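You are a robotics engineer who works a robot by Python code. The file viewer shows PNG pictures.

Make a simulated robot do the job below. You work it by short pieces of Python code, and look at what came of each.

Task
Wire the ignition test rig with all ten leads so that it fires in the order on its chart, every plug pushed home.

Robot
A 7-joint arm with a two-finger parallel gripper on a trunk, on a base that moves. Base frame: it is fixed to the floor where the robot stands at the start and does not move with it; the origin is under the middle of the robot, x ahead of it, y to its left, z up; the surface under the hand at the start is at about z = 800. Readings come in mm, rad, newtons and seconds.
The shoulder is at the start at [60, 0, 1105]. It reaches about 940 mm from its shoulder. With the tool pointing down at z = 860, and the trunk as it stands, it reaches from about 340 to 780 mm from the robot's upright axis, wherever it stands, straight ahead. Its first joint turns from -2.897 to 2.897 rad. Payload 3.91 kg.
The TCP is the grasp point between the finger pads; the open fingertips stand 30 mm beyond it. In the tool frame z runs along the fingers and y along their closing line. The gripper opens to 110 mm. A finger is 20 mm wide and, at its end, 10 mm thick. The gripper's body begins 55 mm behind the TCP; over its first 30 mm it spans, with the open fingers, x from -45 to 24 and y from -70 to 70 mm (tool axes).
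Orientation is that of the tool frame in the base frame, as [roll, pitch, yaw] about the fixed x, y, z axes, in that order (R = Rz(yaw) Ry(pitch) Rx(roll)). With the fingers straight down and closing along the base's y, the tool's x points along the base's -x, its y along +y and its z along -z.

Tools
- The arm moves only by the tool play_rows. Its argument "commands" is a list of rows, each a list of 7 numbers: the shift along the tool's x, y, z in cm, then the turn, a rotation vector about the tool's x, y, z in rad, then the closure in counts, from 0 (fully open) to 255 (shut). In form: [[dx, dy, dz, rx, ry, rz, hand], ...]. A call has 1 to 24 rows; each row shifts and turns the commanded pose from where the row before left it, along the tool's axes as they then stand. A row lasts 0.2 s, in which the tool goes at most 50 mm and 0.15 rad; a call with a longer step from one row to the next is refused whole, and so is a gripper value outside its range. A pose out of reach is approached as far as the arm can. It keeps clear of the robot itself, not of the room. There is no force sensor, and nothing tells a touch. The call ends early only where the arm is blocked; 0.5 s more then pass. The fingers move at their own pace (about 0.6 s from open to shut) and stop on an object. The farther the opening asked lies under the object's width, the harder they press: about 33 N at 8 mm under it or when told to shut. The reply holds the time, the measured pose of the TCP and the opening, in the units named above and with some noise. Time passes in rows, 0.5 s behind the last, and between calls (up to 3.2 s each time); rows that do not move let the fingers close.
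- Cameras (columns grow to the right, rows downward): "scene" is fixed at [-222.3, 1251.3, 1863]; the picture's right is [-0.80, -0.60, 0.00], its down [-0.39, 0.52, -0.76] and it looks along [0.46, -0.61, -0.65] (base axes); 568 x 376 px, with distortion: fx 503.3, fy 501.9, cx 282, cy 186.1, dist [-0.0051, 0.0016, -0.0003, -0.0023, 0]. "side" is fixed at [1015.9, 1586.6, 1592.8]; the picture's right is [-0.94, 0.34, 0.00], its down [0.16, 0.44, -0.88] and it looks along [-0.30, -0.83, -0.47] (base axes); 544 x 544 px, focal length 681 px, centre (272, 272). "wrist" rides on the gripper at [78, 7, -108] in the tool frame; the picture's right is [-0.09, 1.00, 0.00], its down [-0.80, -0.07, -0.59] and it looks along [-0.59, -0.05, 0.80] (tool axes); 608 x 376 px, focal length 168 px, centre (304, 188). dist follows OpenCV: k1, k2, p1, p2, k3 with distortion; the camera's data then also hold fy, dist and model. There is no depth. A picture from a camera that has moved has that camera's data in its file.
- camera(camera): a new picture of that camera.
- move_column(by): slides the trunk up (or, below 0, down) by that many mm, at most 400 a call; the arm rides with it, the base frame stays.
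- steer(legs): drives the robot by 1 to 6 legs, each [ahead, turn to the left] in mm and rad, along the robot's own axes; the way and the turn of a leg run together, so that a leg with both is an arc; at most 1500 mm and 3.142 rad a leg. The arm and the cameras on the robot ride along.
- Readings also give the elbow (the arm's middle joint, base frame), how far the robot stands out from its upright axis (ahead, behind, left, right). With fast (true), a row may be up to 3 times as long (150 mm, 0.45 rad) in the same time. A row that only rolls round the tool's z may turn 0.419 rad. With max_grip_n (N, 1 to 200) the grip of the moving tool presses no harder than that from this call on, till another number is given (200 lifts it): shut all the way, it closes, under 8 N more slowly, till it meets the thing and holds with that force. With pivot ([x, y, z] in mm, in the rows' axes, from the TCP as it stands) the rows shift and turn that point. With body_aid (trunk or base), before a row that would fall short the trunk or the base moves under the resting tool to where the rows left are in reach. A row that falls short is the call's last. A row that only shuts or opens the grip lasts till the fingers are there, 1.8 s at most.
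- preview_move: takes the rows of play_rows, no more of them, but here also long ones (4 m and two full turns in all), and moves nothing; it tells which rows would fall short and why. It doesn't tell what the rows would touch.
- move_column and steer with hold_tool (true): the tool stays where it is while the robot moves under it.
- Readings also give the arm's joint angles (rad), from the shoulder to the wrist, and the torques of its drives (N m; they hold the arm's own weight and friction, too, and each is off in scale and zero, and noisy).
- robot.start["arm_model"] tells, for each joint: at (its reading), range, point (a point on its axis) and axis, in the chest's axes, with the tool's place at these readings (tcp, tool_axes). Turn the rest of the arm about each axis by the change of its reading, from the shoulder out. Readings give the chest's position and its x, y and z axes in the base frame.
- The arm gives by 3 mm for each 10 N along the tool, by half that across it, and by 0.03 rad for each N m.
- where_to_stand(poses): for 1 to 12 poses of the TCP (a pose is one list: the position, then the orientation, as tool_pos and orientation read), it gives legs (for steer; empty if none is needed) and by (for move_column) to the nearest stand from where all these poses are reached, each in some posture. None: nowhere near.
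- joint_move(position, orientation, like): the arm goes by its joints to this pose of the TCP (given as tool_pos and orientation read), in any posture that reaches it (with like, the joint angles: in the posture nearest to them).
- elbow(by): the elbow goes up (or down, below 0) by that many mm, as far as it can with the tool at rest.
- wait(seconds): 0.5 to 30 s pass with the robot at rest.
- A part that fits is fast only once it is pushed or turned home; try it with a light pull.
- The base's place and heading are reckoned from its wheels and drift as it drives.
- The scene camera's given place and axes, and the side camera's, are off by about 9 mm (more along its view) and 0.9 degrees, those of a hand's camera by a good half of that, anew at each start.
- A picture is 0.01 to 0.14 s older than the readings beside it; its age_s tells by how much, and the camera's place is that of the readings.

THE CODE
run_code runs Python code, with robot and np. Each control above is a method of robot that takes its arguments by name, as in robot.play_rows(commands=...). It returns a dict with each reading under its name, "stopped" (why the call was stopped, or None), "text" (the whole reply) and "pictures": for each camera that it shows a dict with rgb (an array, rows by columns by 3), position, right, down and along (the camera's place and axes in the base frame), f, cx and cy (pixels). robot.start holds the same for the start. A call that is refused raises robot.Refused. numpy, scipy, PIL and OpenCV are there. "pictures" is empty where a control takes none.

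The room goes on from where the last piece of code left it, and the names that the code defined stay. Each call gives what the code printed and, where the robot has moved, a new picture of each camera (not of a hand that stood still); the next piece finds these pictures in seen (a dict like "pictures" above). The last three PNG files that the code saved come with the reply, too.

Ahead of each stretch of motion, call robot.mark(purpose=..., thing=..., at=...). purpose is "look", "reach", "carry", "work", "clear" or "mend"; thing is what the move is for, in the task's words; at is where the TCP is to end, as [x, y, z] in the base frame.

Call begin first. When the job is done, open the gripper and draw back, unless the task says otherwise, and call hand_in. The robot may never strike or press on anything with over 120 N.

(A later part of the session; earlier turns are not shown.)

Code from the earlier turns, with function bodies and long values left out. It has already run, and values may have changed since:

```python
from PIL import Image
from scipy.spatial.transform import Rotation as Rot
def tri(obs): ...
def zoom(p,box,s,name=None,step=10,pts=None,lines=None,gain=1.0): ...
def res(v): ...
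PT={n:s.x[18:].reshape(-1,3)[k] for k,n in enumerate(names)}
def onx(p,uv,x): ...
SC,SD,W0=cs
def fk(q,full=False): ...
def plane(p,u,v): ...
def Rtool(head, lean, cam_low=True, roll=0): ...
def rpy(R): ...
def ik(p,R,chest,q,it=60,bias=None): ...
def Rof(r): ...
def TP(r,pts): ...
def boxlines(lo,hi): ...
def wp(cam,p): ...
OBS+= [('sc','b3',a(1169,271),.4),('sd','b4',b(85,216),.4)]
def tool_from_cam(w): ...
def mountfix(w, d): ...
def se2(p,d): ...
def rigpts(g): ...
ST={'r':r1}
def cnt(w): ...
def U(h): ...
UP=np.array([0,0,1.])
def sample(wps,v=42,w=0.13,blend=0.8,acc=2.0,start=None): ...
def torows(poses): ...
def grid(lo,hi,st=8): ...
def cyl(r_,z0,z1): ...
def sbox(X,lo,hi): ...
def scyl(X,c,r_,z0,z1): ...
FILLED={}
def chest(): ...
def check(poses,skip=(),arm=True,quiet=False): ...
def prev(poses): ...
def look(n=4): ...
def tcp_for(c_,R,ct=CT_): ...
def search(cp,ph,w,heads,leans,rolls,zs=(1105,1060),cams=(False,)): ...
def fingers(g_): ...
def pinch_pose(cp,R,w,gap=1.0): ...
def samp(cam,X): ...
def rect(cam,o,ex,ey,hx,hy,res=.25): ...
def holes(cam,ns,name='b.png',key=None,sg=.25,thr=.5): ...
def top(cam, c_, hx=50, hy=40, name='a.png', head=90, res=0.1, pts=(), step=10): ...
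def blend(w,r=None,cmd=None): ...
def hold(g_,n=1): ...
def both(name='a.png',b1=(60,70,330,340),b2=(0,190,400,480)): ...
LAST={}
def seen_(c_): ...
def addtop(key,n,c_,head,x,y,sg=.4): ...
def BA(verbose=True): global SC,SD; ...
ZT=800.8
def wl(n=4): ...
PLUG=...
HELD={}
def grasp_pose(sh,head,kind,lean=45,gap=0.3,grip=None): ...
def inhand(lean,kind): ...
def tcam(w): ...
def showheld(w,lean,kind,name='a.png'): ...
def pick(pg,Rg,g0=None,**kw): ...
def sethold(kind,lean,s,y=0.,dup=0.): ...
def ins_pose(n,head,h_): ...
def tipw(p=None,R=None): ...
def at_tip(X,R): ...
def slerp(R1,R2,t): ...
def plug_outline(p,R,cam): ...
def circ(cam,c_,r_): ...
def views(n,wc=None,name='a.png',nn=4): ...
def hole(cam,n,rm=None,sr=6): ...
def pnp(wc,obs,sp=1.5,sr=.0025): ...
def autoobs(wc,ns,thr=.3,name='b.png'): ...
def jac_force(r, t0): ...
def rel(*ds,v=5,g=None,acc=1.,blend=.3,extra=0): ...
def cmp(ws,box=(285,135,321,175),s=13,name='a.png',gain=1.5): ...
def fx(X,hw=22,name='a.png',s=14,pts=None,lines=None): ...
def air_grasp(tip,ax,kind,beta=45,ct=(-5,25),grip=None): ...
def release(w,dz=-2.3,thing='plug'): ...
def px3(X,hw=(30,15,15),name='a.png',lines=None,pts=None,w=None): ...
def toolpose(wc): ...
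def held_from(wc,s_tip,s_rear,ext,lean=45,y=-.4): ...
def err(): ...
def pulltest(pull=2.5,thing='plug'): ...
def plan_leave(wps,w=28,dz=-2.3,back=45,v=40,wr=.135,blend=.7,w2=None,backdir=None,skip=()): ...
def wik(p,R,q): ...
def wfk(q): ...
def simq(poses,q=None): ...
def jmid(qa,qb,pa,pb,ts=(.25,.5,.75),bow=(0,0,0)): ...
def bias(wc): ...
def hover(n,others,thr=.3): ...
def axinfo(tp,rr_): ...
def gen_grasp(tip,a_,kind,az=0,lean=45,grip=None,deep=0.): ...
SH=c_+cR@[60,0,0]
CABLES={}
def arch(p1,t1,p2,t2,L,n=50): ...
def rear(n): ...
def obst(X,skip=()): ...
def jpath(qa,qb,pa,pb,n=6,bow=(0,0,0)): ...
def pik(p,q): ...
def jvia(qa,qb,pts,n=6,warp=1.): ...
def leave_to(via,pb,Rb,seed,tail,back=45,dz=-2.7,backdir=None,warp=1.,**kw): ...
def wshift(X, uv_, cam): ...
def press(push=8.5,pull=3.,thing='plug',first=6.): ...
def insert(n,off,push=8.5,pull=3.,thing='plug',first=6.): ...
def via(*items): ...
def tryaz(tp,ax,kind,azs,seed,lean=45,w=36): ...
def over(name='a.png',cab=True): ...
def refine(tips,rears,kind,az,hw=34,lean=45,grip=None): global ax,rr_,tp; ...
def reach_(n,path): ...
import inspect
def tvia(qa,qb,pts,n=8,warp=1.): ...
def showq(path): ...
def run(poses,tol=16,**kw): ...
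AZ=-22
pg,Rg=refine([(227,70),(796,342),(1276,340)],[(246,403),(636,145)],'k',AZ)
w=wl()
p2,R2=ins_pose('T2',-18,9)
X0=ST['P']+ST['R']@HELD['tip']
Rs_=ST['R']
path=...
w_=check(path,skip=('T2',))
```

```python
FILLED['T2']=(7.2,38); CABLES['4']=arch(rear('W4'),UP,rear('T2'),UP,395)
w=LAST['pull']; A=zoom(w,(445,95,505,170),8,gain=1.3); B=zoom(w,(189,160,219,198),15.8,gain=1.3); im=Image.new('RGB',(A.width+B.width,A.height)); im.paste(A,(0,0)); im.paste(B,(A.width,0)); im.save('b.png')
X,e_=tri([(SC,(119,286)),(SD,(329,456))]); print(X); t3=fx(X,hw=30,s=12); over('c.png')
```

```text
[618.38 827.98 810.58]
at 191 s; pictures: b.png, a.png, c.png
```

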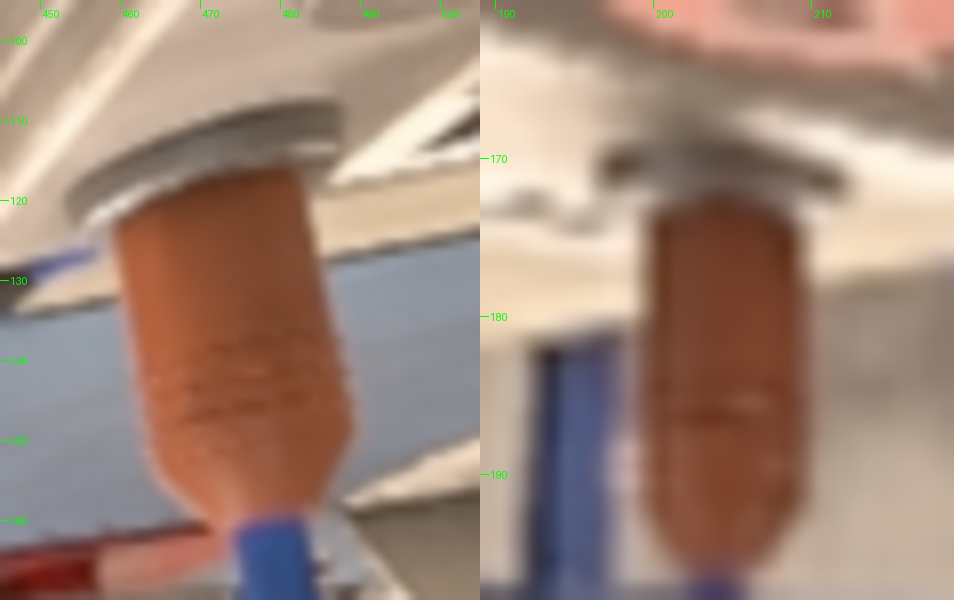

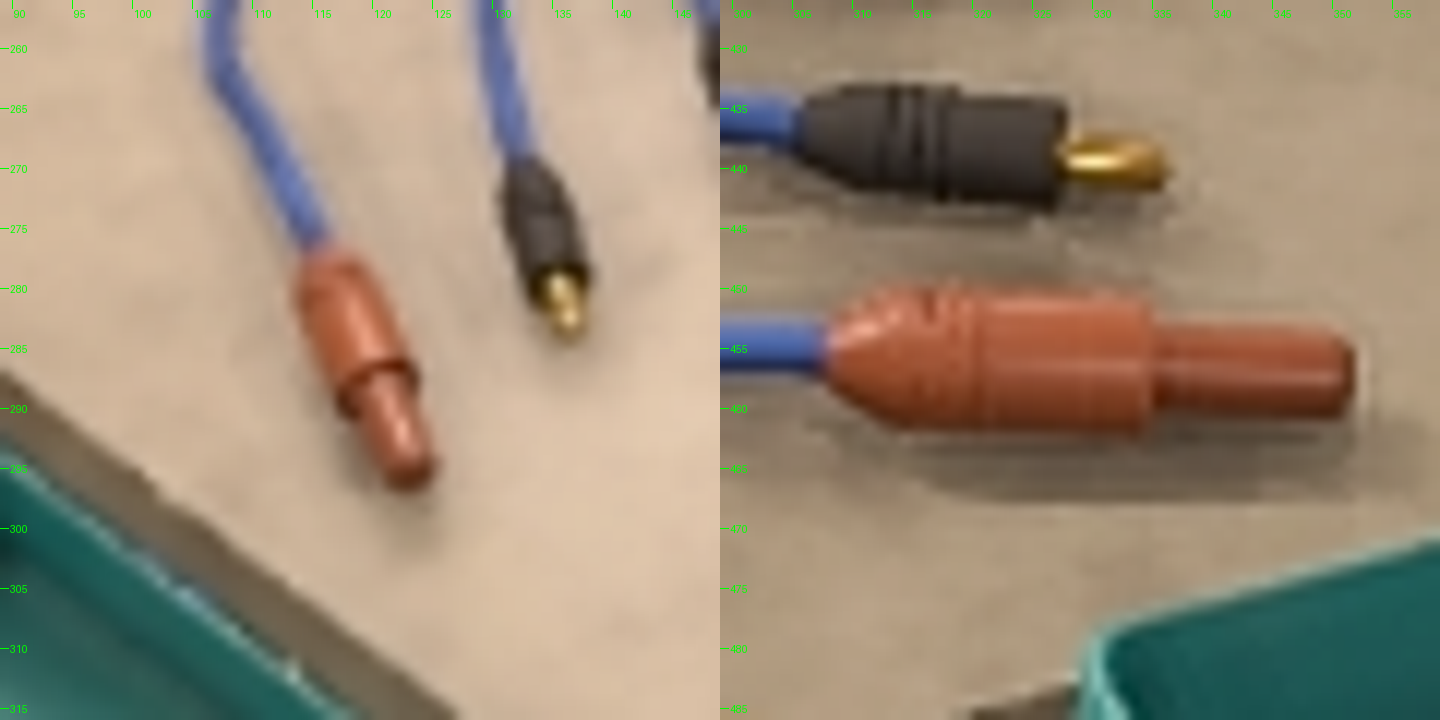

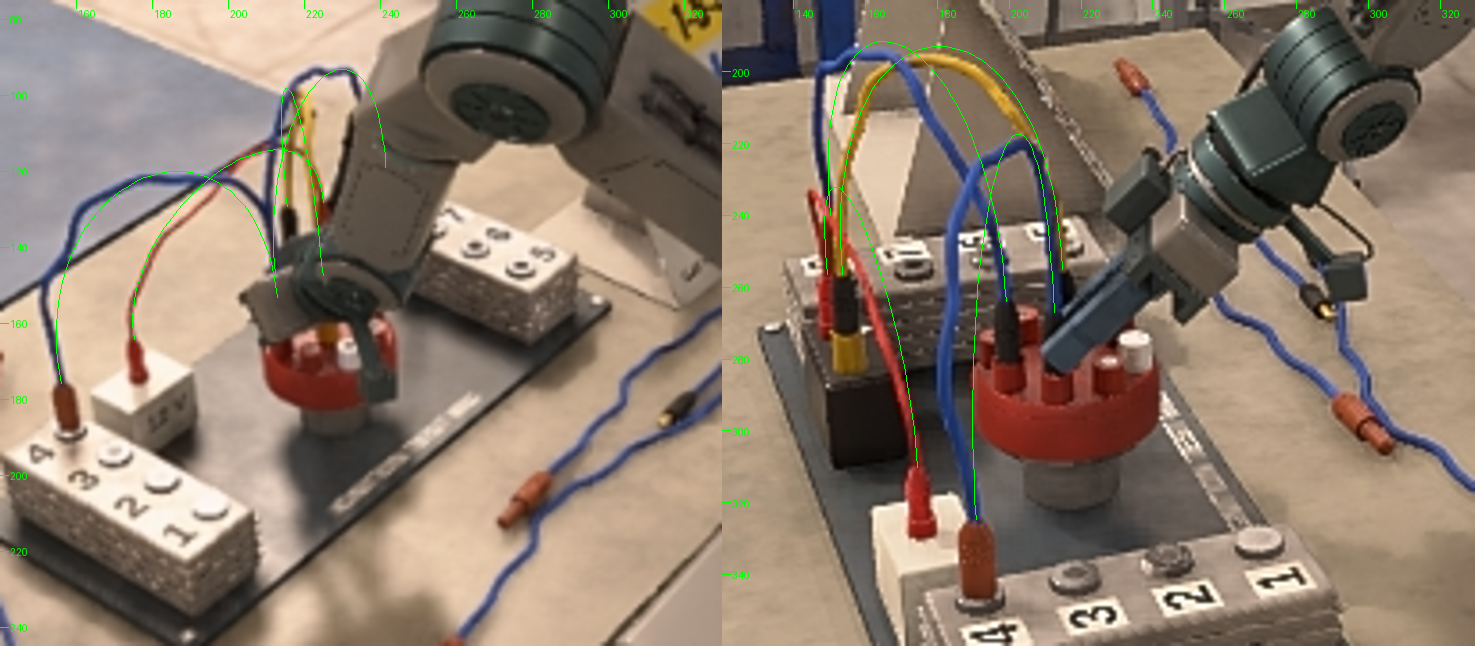

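```python
tp=t3((410,472),(1352,375)); rr_=t3((317,250),(826,347)); ax=axinfo(tp,rr_); shH=t3((378,385),(1148,365))
Hk=tri([(SC,(104,184)),(SD,(70,414))])[0]; print('trailing',Hk)
for h in (120,125,130,135):
    c_=shH-ax*23; pg,Rg=grasp_pose(c_[:2]+U(h)[:2]*23,h,'o',45,1.); wr=pg-Rg[:,2]*205
    print(h,pg,np.linalg.norm(wr-SH).round(),wik(pg,Rg,np.array([.6,1.4,0,.5,1.5,1.,0])),wik(pg,Rg,np.array([.6,1.4,0,.5,-1.5,1.,0])))
def tract(tips,start,L):
    e=np.array(start[:2],float); out=[]
    for i,t in enumerate(tips):
        d=e-t[:2]; n=np.linalg.norm(d); l=L[i] if np.ndim(L) else L
        if n>l: e=t[:2]+d/n*l
        out.append(e.copy())
    return np.array(out)
def dens(pts,n=200):
    pts=np.array(pts,float); s=np.r_[0,np.cumsum(np.linalg.norm(np.diff(pts,axis=0),axis=1))]; t=np.linspace(0,s[-1],n)
    return np.stack([np.interp(t,s,pts[:,i]) for i in range(pts.shape[1])],1)
for pts in ([(590,840),(450,820),(340,760),(315,660),(350,540),(410,420),(440,300),(440,150),(430,0),(500,70),(600,110),(722,136)],
            [(590,840),(450,810),(380,740),(370,640),(390,530),(430,420),(450,300),(445,150),(430,0),(500,70),(600,110),(722,136)]):
    T=dens(pts); E=tract(T,Hk,345); print(np.hstack([T,E])[::12].round().tolist())
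```

```text
[584.72 842.17 810.66] 0.5
[650.29 813.97 810.98] 0.3
len 71.4 head 156.7 pitch 0.3
[609.74 830.48 809.91] 0.4
trailing [1007.59  573.38  803.6 ]
120 [637.94 809.15 830.08] 695.0 (array([-0.57,  1.34, -0.01,  0.87,  0.93,  1.09,  1.12]), np.float64(0.005046951694025867), np.float64(9.782998847632869e-06)) (array([-0.3 ,  1.43,  0.69,  0.87,  0.13,  0.94,  1.43]), np.float64(0.0016098531305261629), np.float64(4.061745378875224e-06))
125 [638.98 809.81 830.08] 708.0 (array([-0.57,  1.4 , -0.02,  0.75,  0.89,  1.19,  1.13]), np.float64(0.02954023295298357), np.float64(3.61331230183589e-05)) (array([-0.34,  1.48,  0.68,  0.75,  0.11,  1.07,  1.39]), np.float64(0.001524319960844717), np.float64(3.852887805208555e-06))
130 [639.96 810.56 830.08] 722.0 (array([-0.58,  1.47, -0.03,  0.58,  0.85,  1.31,  1.15]), np.float64(0.007632261306248296), np.float64(1.60249717265054e-05)) (array([-0.39,  1.53,  0.68,  0.58,  0.1 ,  1.21,  1.34]), np.float64(0.06289997840865869), np.float64(8.854487357213473e-05))
135 [640.87 811.39 830.08] 735.0 (array([-0.58,  1.65, -0.04,  0.21,  0.82,  1.5 ,  1.24]), np.float64(0.4039061491566745), np.float64(0.0009200066618555731)) (array([-0.51,  1.67,  0.68,  0.21,  0.08,  1.47,  1.31]), np.float64(0.4091874865758899), np.float64(0.0009320339022312132))
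[[590.0, 840.0, 881.0, 654.0], [507.0, 828.0, 822.0, 686.0], [428.0, 808.0, 758.0, 710.0], [354.0, 768.0, 696.0, 722.0], [324.0, 695.0, 668.0, 723.0], [328.0, 614.0, 655.0, 722.0], [353.0, 535.0, 646.0, 717.0], [390.0, 460.0, 632.0, 705.0], [419.0, 382.0, 607.0, 672.0], [440.0, 301.0, 578.0, 617.0], [440.0, 218.0, 551.0, 545.0], [439.0, 134.0, 528.0, 468.0], [433.0, 51.0, 509.0, 388.0], [453.0, 23.0, 499.0, 341.0], [516.0, 76.0, 499.0, 341.0], [593.0, 107.0, 499.0, 341.0], [674.0, 126.0, 499.0, 341.0]]
[[590.0, 840.0, 881.0, 654.0], [512.0, 823.0, 827.0, 683.0], [438.0, 798.0, 770.0, 704.0], [382.0, 742.0, 725.0, 711.0], [372.0, 663.0, 714.0, 711.0], [380.0, 584.0, 702.0, 708.0], [399.0, 506.0, 685.0, 699.0], [426.0, 431.0, 664.0, 681.0], [441.0, 353.0, 633.0, 640.0], [449.0, 274.0, 601.0, 583.0], [446.0, 194.0, 572.0, 515.0], [441.0, 114.0, 547.0, 443.0], [433.0, 35.0, 524.0, 367.0], [462.0, 32.0, 516.0, 336.0], [524.0, 80.0, 516.0, 336.0], [598.0, 109.0, 516.0, 336.0], [676.0, 126.0, 516.0, 336.0]]
at 191 s; pictures: none, as the robot has not moved
```

```python
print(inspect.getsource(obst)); print(OBS if len(str(OBS))<2500 else list(OBS))
def loose(n,dirn,dist=283,pitch=56,L=395):
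    e=np.r_[PT[n][:2]+U(dirn)[:2]*dist,844]; t=-U(dirn)*np.cos(np.radians(pitch))+UP*np.sin(np.radians(pitch)); return arch(rear(n),UP,e,t,L)
def cl(n,kind,h,keys=None,hv=None):
    sethold(kind,45,34.3 if kind=='k' else 50.8); p,R=ins_pose(n,h,-PLUG[kind]['pin'] if hv is None else hv)
    w_=check([(p,R,cnt(26 if kind=='k' else 32))],skip=(n,),arm=False,quiet=True); return [(k[0][0]+':'+k[1],v[0]) for k,v in w_[:3]]
for al in (125,132,139,146,153):
    CABLES['al']=loose('W7',al); print('--',al)
    for n,kind,hs in (('T4','k',(35,45,55)),('W6','o',(10,25)),('T5','k',(-15,0,15))):
        for h in hs: print(n,h,cl(n,kind,h))
del CABLES['al']
```

```text
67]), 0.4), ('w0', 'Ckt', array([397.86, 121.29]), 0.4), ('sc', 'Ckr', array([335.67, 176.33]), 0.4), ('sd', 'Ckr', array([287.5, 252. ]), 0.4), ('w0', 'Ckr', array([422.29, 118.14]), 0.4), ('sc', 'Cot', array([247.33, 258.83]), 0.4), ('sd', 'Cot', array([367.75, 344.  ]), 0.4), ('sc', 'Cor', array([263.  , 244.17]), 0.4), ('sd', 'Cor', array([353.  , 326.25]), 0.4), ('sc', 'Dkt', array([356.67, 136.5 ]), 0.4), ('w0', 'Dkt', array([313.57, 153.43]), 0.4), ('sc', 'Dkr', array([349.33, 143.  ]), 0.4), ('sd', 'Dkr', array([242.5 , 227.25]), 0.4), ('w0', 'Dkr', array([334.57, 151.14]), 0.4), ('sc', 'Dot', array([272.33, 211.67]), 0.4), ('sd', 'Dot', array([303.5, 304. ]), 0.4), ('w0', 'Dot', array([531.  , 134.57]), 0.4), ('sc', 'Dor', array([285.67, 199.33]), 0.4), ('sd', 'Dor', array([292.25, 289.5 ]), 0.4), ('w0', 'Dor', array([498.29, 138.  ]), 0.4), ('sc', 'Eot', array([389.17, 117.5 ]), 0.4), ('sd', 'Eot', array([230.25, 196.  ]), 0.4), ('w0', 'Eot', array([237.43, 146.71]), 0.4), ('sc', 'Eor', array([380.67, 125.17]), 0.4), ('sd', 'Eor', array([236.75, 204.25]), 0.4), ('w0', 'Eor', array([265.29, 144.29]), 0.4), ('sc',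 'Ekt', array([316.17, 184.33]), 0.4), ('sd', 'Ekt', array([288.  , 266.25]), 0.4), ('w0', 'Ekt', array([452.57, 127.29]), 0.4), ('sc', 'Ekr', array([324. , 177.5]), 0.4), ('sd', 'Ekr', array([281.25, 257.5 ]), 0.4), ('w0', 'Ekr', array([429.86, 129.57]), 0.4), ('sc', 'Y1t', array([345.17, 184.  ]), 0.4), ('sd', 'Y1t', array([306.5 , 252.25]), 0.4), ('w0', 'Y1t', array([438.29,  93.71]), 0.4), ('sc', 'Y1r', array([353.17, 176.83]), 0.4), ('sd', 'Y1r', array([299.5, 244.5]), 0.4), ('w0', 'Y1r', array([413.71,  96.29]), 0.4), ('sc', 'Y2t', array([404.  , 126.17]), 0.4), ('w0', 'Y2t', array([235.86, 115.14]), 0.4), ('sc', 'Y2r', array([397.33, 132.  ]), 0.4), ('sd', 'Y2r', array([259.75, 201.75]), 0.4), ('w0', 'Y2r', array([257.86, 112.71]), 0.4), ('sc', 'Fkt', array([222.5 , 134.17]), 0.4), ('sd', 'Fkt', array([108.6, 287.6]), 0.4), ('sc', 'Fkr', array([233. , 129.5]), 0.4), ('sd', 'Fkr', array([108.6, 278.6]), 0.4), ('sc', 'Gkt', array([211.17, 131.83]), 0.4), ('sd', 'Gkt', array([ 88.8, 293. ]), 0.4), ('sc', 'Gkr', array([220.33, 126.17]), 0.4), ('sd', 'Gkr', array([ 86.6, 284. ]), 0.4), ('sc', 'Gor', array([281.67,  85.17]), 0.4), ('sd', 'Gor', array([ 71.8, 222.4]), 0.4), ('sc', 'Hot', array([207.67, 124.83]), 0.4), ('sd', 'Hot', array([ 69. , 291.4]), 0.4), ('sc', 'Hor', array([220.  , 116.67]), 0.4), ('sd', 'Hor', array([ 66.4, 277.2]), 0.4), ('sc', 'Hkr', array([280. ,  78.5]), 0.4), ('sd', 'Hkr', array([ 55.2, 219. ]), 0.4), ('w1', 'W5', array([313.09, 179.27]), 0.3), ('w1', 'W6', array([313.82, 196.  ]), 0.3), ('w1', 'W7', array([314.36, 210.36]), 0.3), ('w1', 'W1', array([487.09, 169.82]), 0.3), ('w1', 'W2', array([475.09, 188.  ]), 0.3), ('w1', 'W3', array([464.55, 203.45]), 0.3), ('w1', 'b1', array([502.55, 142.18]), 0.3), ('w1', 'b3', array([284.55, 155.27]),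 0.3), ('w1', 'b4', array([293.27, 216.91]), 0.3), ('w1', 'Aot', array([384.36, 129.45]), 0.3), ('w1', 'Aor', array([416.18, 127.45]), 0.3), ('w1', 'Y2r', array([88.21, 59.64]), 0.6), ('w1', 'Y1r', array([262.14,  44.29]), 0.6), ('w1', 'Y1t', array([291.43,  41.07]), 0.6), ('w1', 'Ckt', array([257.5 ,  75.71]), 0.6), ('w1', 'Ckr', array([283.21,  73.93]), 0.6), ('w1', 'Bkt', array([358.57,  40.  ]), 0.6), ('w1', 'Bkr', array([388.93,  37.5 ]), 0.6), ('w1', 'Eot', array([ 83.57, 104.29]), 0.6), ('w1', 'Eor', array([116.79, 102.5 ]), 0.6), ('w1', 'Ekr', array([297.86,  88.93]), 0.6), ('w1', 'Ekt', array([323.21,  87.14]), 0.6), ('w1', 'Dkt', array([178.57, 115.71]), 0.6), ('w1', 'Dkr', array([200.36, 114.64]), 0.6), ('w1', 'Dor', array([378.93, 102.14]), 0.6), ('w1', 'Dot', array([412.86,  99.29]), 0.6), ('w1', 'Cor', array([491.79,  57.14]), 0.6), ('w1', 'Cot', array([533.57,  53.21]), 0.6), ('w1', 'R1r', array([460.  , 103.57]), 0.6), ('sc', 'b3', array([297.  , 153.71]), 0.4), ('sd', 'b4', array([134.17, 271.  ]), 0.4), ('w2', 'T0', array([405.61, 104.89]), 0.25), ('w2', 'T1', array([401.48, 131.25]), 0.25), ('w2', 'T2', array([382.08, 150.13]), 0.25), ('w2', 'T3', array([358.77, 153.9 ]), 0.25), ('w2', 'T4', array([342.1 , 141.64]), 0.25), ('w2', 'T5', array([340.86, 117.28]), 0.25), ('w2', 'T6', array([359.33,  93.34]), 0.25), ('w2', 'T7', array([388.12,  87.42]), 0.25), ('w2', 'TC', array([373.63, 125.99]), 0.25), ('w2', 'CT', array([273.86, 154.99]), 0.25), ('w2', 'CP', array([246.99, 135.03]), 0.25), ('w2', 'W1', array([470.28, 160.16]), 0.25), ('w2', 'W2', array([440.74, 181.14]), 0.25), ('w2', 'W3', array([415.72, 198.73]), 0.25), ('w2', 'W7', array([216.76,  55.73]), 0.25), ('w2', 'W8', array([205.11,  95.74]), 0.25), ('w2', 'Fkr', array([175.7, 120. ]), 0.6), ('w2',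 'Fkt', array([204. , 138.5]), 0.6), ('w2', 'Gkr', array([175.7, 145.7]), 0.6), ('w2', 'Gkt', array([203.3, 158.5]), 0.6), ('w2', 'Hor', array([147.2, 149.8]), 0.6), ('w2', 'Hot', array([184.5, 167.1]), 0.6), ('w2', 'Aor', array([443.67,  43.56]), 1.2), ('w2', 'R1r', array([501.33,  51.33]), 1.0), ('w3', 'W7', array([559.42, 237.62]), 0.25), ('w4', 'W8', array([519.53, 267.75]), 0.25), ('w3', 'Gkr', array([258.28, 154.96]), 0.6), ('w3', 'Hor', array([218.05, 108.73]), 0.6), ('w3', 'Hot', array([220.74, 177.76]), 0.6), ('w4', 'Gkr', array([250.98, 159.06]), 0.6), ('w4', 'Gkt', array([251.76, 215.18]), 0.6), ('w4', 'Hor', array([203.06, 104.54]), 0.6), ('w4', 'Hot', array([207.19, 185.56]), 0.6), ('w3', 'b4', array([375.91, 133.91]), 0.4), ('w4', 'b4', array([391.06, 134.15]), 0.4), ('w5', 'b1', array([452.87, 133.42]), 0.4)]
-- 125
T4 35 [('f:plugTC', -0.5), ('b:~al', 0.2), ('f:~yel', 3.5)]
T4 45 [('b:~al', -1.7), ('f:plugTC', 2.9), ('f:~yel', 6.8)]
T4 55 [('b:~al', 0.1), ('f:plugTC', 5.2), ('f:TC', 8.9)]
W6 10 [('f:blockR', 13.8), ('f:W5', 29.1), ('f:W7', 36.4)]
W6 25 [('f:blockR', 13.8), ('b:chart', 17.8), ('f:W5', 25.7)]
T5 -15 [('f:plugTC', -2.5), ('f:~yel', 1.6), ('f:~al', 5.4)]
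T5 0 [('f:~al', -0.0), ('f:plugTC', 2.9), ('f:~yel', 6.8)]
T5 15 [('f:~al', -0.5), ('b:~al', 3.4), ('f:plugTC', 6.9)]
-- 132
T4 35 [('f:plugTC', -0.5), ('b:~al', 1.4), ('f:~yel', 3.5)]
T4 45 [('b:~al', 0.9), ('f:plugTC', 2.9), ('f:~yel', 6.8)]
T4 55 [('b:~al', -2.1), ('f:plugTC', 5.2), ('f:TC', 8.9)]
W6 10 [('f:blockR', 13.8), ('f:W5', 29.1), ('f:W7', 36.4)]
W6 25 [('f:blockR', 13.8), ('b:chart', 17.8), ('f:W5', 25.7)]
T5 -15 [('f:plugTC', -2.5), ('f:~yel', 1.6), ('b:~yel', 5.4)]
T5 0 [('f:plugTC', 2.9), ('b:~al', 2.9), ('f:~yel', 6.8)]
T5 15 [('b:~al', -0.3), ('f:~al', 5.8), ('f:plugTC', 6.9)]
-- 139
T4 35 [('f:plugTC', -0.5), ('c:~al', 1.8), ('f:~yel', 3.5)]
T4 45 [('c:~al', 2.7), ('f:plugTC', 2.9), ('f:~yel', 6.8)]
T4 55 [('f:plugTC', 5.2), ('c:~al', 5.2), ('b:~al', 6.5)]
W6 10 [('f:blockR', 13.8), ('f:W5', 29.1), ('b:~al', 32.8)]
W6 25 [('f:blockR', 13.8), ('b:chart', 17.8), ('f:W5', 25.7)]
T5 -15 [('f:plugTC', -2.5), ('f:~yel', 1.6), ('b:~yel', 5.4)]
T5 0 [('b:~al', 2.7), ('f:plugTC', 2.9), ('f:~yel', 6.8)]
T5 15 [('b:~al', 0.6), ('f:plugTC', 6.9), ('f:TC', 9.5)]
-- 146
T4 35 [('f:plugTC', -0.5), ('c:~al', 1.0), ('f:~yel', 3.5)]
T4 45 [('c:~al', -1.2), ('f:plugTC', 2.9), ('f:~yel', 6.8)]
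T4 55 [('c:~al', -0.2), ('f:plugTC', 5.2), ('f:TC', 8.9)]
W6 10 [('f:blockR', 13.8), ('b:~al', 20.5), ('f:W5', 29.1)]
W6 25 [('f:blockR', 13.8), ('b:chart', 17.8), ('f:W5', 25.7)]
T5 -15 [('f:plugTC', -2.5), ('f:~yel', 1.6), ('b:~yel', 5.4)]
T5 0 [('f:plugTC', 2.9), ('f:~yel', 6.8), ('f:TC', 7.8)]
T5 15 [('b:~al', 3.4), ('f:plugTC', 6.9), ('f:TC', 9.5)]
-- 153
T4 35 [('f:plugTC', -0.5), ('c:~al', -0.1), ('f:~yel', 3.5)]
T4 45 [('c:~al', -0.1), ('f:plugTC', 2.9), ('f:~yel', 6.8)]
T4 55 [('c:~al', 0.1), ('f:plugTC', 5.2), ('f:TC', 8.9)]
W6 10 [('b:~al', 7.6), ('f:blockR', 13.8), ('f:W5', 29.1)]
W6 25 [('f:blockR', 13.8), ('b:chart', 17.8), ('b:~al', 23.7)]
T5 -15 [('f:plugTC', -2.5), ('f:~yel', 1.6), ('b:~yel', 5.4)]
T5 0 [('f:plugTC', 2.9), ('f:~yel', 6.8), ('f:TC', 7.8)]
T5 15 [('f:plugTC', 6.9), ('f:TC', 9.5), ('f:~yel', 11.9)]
at 191 s; pictures: none, as the robot has not moved
```

```python
Gt=t3((572,330),(1168,167)); Gr=t3((520,160),(795,122)); axinfo(Gt,Gr)
CABLES['Gplug']=np.linspace(Gr,Gr+(Gt-Gr)*.72,12)
cH=shH-ax*23; hd=129
pg,Rg=grasp_pose(cH[:2]+U(hd)[:2]*23,hd,'o',45,1.5); pre=pg-Rg[:,2]*10+UP*26
print(pg,pre,check([(pg,Rg,cnt(44))],arm=False,quiet=True)[:3])
pb=pre+[-8,-25,40]
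path=leave_to([(590,450,1010),(580,620,985)],pb,Rg,[-.5,1.3,.2,.8,.6,1.2,1.2],[(pre,Rg,.5)],w=26,w2=44,dz=-2.0)
```

```text
[589.6  793.4  807.75] 0.2
[636.25 768.23 808.93] 0.3
len 53.0 head 151.7 pitch 1.3
[639.77 810.4  830.58] [644.22 804.91 863.66] [(('fing', 'table'), (1.5, 0)), (('fing', '~Gplug'), (8.2, 0)), (('fing', 'tray'), (27.0, 0))]
qa [-1.11  0.64 -0.93  2.27  0.17 -0.16  0.62] qb [-0.44  1.22  0.22  0.91  0.62  1.2   1.16] 0.0
20 rows; nearest [(('fing', 'plugT2'), (5.1, 0)), (('fing', 'plugTC'), (9.5, 0)), (('fing', '~4'), (10.1, 0)), (('fing', 'TC'), (11.3, 0)), (('fing', '~yel'), (13.2, 0)), (('fing', 'T2'), (13.9, 0))]
 q end [-0.59  1.38 -0.11  0.68  0.93  1.32  1.13  0.    0.  ] 
 min [-1.1   0.42 -0.89  0.68  0.14 -0.22  0.63  0.    0.  ] 
 max [-0.59  1.38 -0.11  2.27  0.93  1.32  1.13  0.03  0.01]  max step [0.07 0.11 0.09 0.15 0.07 0.13 0.04]
 after leaving [(('fing', '~Gplug'), (26.2, 16)), (('fing', 'tray'), (32.8, 16)), (('fing', 'table'), (34.6, 16)), (('fing', '~4'), (44.5, 0))]
at 191 s; pictures: none, as the robot has not moved
```

```python
release(26,dz=-2.0,thing="black plug in the 3rd tower")
robot.mark(purpose="reach",thing="orange plug of the lead for well 7",at=[round(x) for x in pg])
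run(path); wc=wl(); top(wc,np.r_[cH[:2],ZT+9],60,45,'a.png',hd,.11,step=5); print(bias(wc))
```

```text
t 191.6 cmd [667.51 378.68 947.45] err [-1.91 -0.48 -1.55] [ 0.01 -0.04  0.17] w 25.8 q [-0.935, 0.744, -0.784, 2.194, 0.141, -0.236, 0.653] chest z 1105.0 elbow [328.2, 512.5, 1365.8]
t 196.1 cmd [644.22 804.91 863.66] err [-1.82  0.39 -2.76] [-0.3   0.15  0.28] w 44.0 q [-0.59, 1.393, -0.087, 0.663, 0.904, 1.321, 1.14] chest z 1104.9 elbow [457.8, 516.0, 1132.4]
[-1.28  0.53 -0.  ]
at 196 s; pictures: scene, wrist, side, a.png
```

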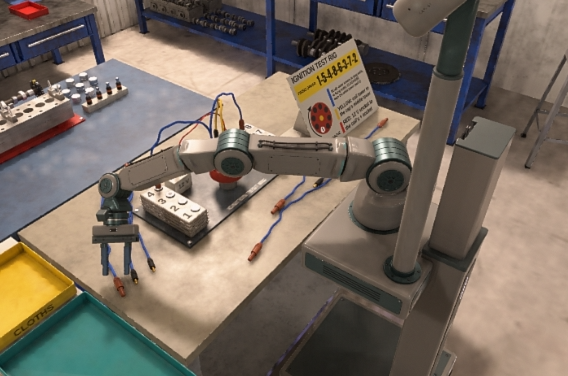

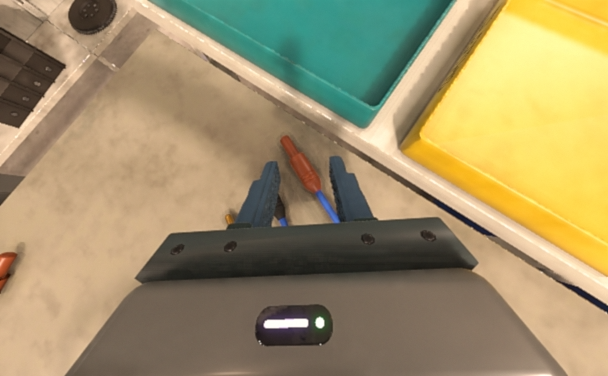

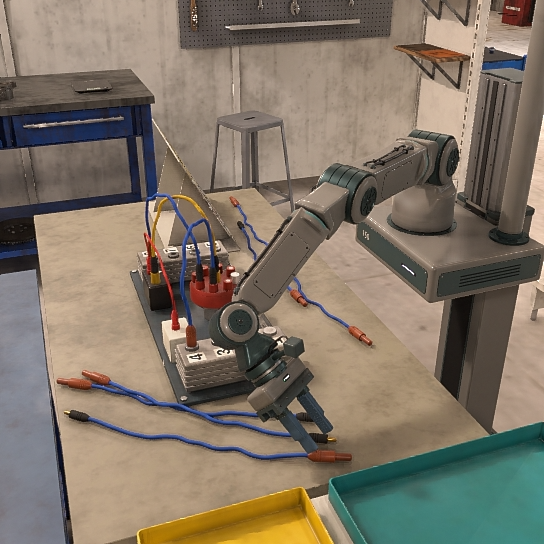

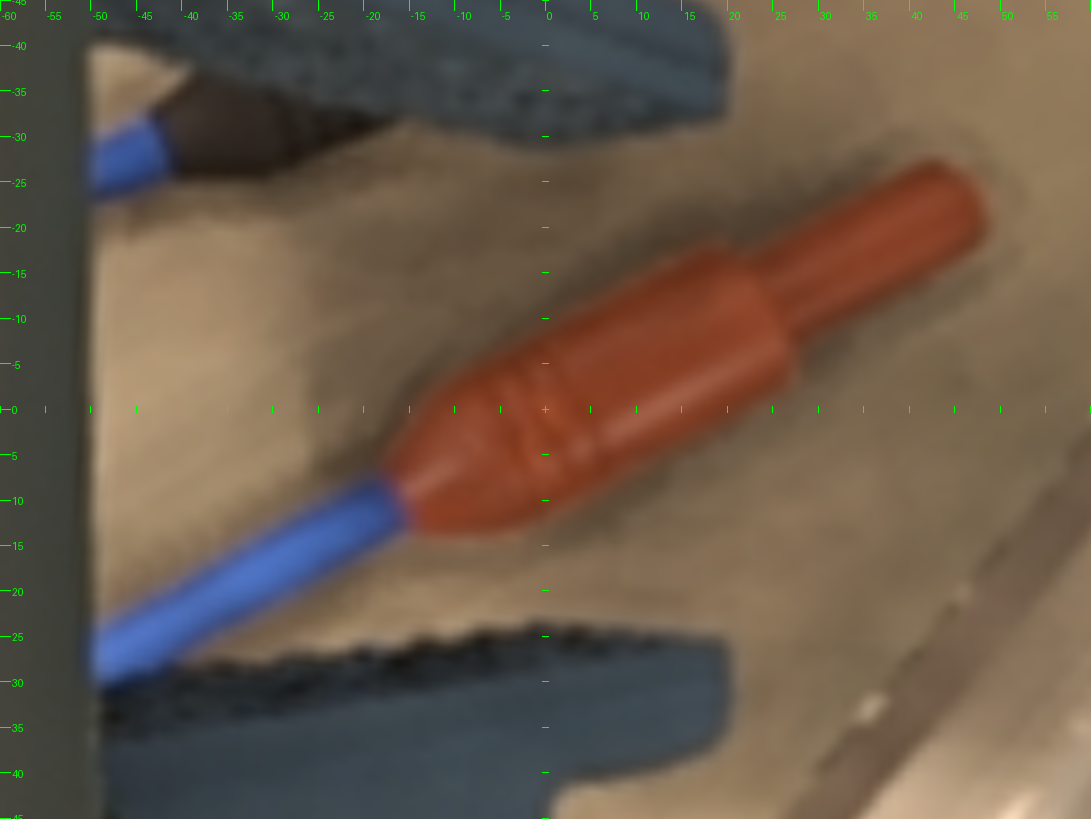

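```python
c2=cH[:2]+U(hd)[:2]*2.6+U(hd-90)[:2]*(-.5)
pg,Rg=grasp_pose(c2+U(hd)[:2]*23,hd,'o',45,1.4); pg=pg-bias(wc); print(pg)
robot.mark(purpose="reach",thing="orange plug of the lead for well 7",at=[round(x) for x in pg])
pick(pg,Rg); w=wl(); showheld(w,45,'o')
```

```text
[639.02 811.58 830.48]
[(('fing', 'table'), (1.4, 6)), (('fing', '~Gplug'), (8.7, 4)), (('fing', 'tray'), (25.8, 4))]
t 197.8 cmd [639.02 811.58 830.48] err [-1.72  0.72 -2.68] [0.14 0.15 0.4 ] w 17.1 q [-0.595, 1.47, -0.077, 0.599, 0.904, 1.302, 1.138] chest z 1104.9 elbow [456.4, 519.5, 1103.9]
torque change [ 0.01  2.66 -0.35  0.59 -0.44 -0.06  0.06]
at 198 s; pictures: scene, wrist, side, a.png
```

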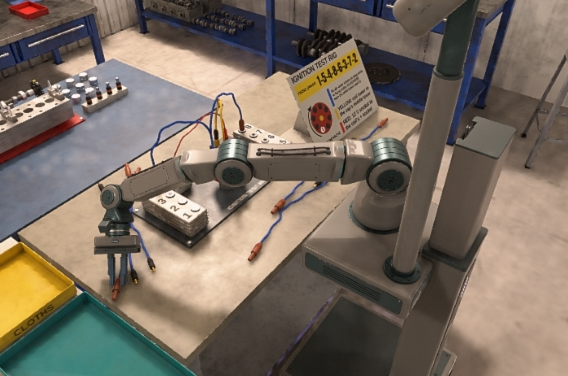

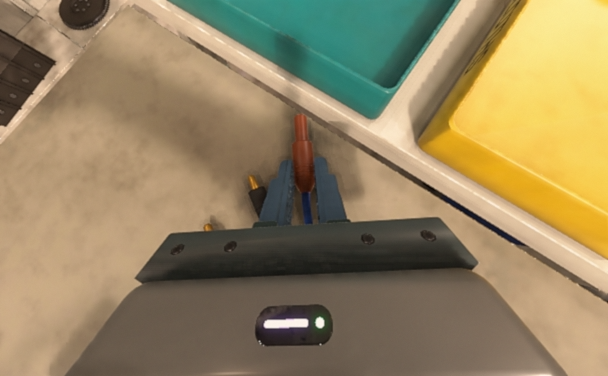

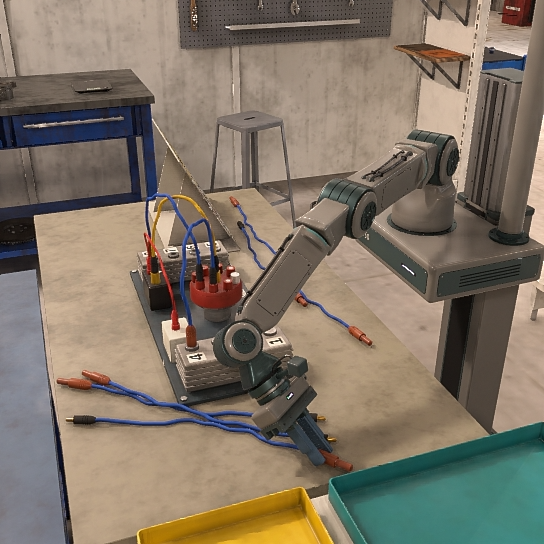

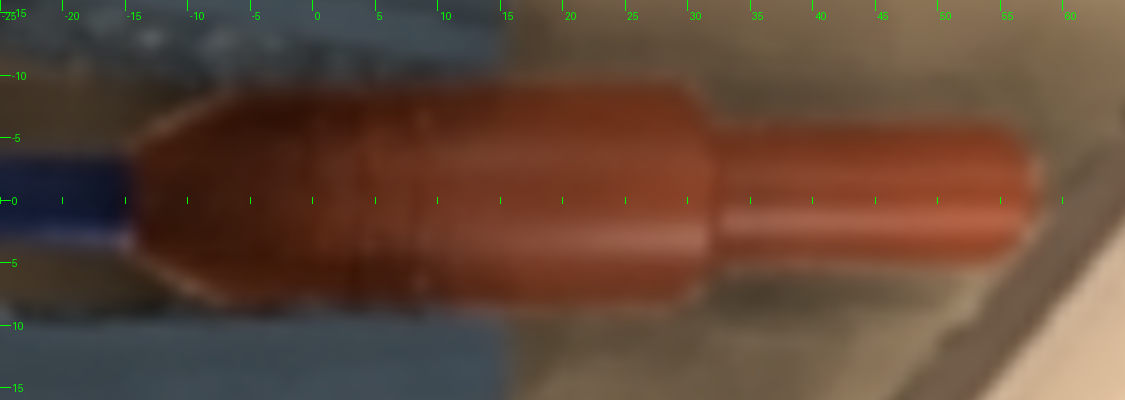

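```python
del CABLES['Gplug']
sethold('o',45,56.9,-.5); X0=ST['P']+ST['R']@HELD['tip']; print(X0,np.degrees(Rot.from_matrix(Rtool(-51,-45,True)@ST['R'].T).magnitude()))
RT=lambda h,l: Rtool(h,l,True)
p7,R7=ins_pose('W7',20,9)
path=sample(via((X0+[-14,-6,34],RT(-47,-40)),((455,835,890),RT(-25,-15)),((320,785,912),RT(-8,0)),((258,690,918),RT(5,2)),((290,570,920),RT(15,0)),((368,440,920),RT(24,-3)),((425,310,920),RT(28,0)),((442,140,915),RT(28,18)),((440,-35,915),RT(28,38)),
  ((500,50,925),RT(28,45)),((600,106,930),RT(24,45)),(PT['W7']+[-24,-7,42],R7),(PT['W7']+[0,0,20],R7,.5),(PT['W7']+UP*9,R7,.35)),v=44,w=.135,blend=.9)
check(path,skip=('W7',)); T=np.array([p+R@HELD['tip'] for p,R,_ in path]); E=tract(dens(T,400)[:,:2],(1000,600),345)
print(E[::20].round().tolist(),E[-1]); print([round(np.linalg.norm(p-R[:,2]*205-SH)) for p,R,_ in path])
```

```text
[593.92 866.48 811.2 ] 1.2573797728987694e-14
41 rows; nearest [(('fing', 'table'), (9.5, 0)), (('body', 'chart'), (20.8, 37)), (('fing', 'tray'), (36.1, 0)), (('fing', '~8'), (36.4, 40)), (('fing', 'plugW8'), (37.3, 40)), (('body', 'table'), (46.8, 0))]
 q end [ 0.34  0.67 -0.21  1.94  1.71  0.66 -2.31  0.02  0.  ] 
 min [-1.48  0.16 -0.56  0.65  0.16  0.43 -2.53  0.    0.  ] 
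 max [ 0.72  1.42 -0.09  2.5   1.71  1.29  1.13  0.05  0.01]  max step [0.2  0.11 0.04 0.14 0.2  0.13 0.35]
[[879.0, 678.0], [841.0, 699.0], [789.0, 721.0], [733.0, 737.0], [675.0, 746.0], [630.0, 747.0], [605.0, 744.0], [597.0, 741.0], [589.0, 736.0], [576.0, 722.0], [556.0, 691.0], [535.0, 644.0], [516.0, 582.0], [502.0, 514.0], [490.0, 443.0], [481.0, 371.0], [478.0, 341.0], [478.0, 341.0], [478.0, 341.0], [478.0, 341.0]] [477.68 340.82]
[716, 705, 690, 673, 656, 637, 613, 584, 554, 521, 484, 445, 408, 377, 351, 333, 324, 320, 317, 315, 315, 313, 307, 304, 308, 319, 336, 359, 387, 411, 416, 404, 393, 392, 401, 417, 438, 457, 469, 474, 476]
at 198 s; pictures: none, as the robot has not moved
```

```python
path=sample(via((X0+[-14,-6,34],RT(-47,-40)),((455,835,890),RT(-25,-15)),((320,785,912),RT(-8,0)),((258,690,918),RT(5,2)),((290,570,920),RT(15,0)),((368,440,920),RT(24,-3)),((422,320,920),RT(28,0))),v=42,w=.135,blend=.9)
w_=check(path)
robot.mark(purpose="carry",thing="orange plug to well 7",at=[round(x) for x in p7])
if len(path)<=24: run(path)
```

```text
23 rows; nearest [(('fing', 'table'), (9.5, 0)), (('fing', 'tray'), (36.1, 0)), (('body', 'table'), (46.7, 0)), (('body', 'tray'), (68.4, 0)), (('arm', 'blockL'), (109.4, 0)), (('body', 'blockL'), (113.1, 0))]
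 q end [-0.61  0.2  -0.55  2.44  0.2   0.54 -0.57  0.    0.  ] 
 min [-1.48  0.19 -0.55  0.65  0.16  0.54 -0.57  0.    0.  ] 
 max [-0.61  1.42 -0.09  2.46  0.89  1.29  1.13  0.05  0.01]  max step [0.11 0.11 0.04 0.14 0.07 0.08 0.18]
t 202.9 cmd [454.08 337.62 983.87] err [-0.98  0.08 -1.67] [-0.29  0.11 -0.18] w 17.1 q [-0.621, 0.201, -0.562, 2.447, 0.202, 0.534, -0.564] chest z 1105.3 elbow [245.5, 349.3, 1470.3]
at 203 s; pictures: scene, wrist, side
```

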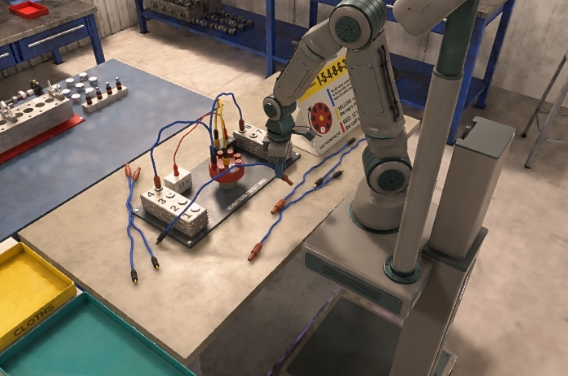

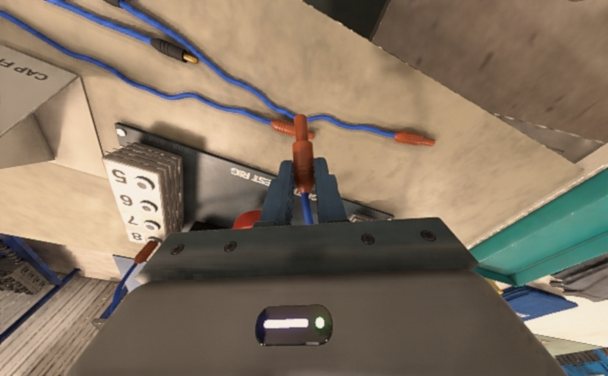

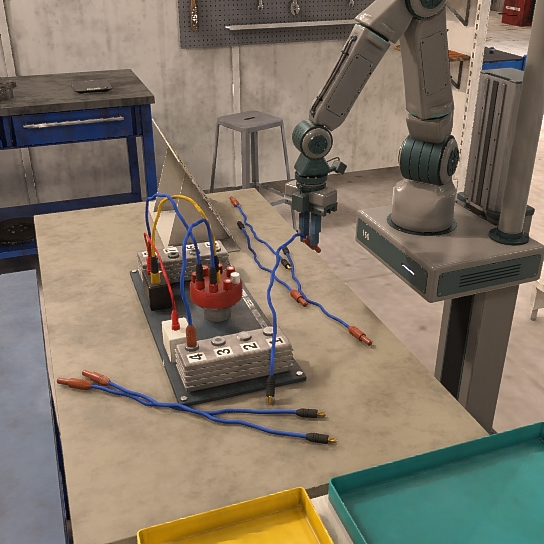

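```python
X,e_=tri([(SC,(163,236)),(SD,(271,392))]); print(X); t3=fx(X+[-30,-40,20],hw=45,s=8)
```

```text
[654.17 638.18 816.71]
at 203 s; pictures: a.png
```

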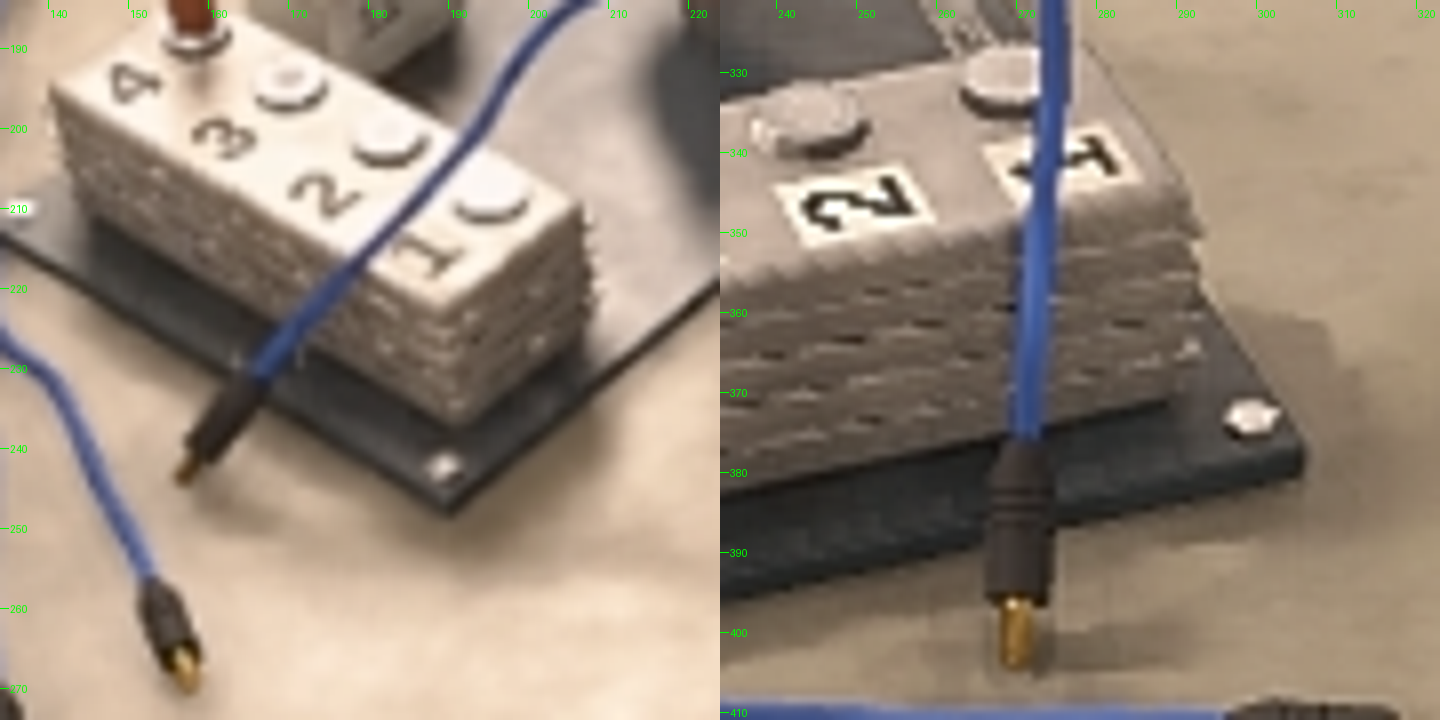

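```python
path=sample(via(((412,200,935),RT(48,3),.65),((420,70,925),RT(45,22),.8),((435,-35,915),RT(30,40))),v=40,w=.135,blend=.9)
w_=check(path)
run(path); over('a.png')
```

```text
15 rows; nearest [(('fing', 'chart'), (130.8, 14)), (('fing', 'table'), (153.9, 0)), (('fing', 'cap'), (154.3, 0)), (('fing', 'T7'), (159.3, 0)), (('fing', 'T0'), (161.5, 0)), (('body', 'chart'), (164.1, 9))]
 q end [ 0.74  0.59 -0.59  2.06  1.14  1.17 -2.58  0.    0.  ] 
 min [-0.6   0.12 -0.64  2.06  0.19  0.53 -2.58  0.    0.  ] 
 max [ 0.74  0.59 -0.56  2.49  1.14  1.17 -0.61  0.04  0.02]  max step [0.13 0.08 0.02 0.08 0.14 0.11 0.24]
t 206.2 cmd [423.48 -41.08 987.45] err [-2.98 -1.92  1.65] [-0.17 -0.02  0.15] w 17.1 q [0.756, 0.579, -0.572, 2.063, 1.133, 1.164, -2.58] chest z 1105.1 elbow [309.6, 128.6, 1404.6]
at 206 s; pictures: scene, wrist, side, a.png
```

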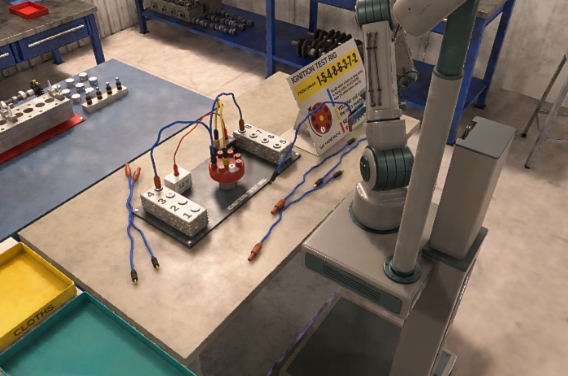

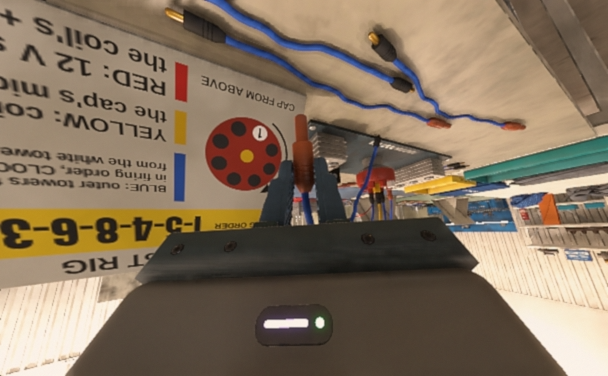

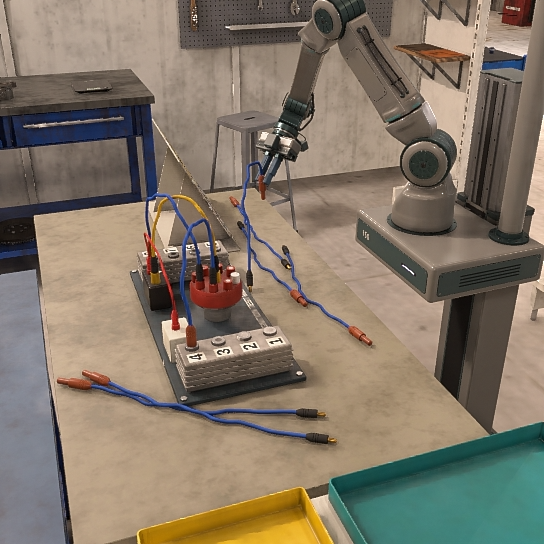

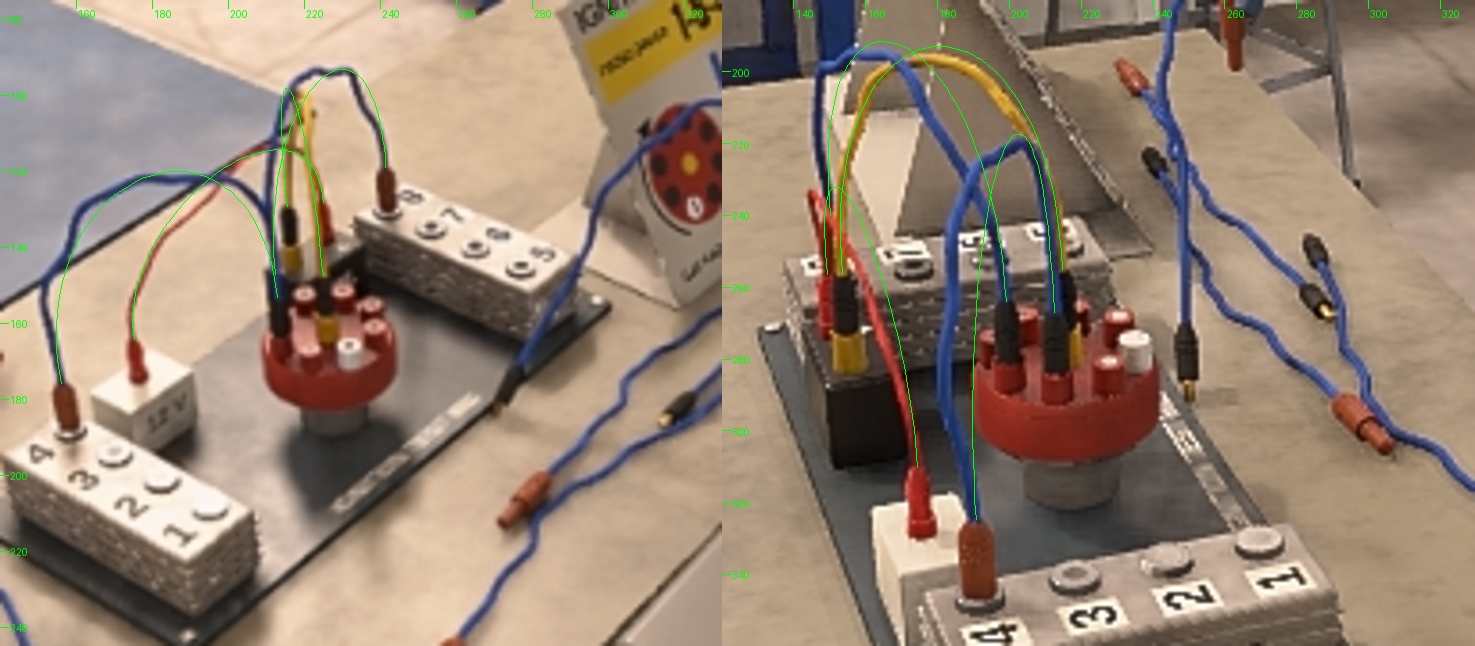

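```python
def TL(h,tilt,dirn): return Rot.from_rotvec(U(dirn+90)*np.radians(tilt)).as_matrix()@Rtool(h,45,True)
Ra=TL(35,22,102); print('rear dir',-Ra@HELD['ax'])
path=sample(via(((462,0,975),slerp(ST['R'],Ra,.6)),((510,40,1000),Ra)),v=30,w=.1,blend=.9)
w_=check(path)
run(path); over('a.png')
```

```text
rear dir [-0.08  0.37  0.93]
7 rows; nearest [(('fing', 'chart'), (118.7, 6)), (('fing', 'table'), (162.4, 0)), (('body', 'chart'), (178.3, 6)), (('fing', 'blockR'), (191.1, 6)), (('fing', 'W5'), (203.5, 6)), (('cam', 'table'), (205.7, 0))]
 q end [ 0.46  0.17 -0.51  2.32  1.24  0.76 -2.67  0.    0.  ] 
 min [ 0.46  0.17 -0.58  2.08  1.14  0.76 -2.67  0.    0.  ] 
 max [ 0.74  0.55 -0.51  2.32  1.24  1.14 -2.58  0.    0.  ]  max step [0.06 0.1  0.02 0.06 0.03 0.09 0.02]
t 208.2 cmd [ 488.28   55.88 1068.52] err [-2.18  0.32  0.78] [-0.2   0.02  0.22] w 17.1 q [0.456, 0.171, -0.52, 2.321, 1.239, 0.757, -2.672] chest z 1105.3 elbow [227.4, 242.5, 1474.6]
at 208 s; pictures: scene, wrist, side, a.png
```

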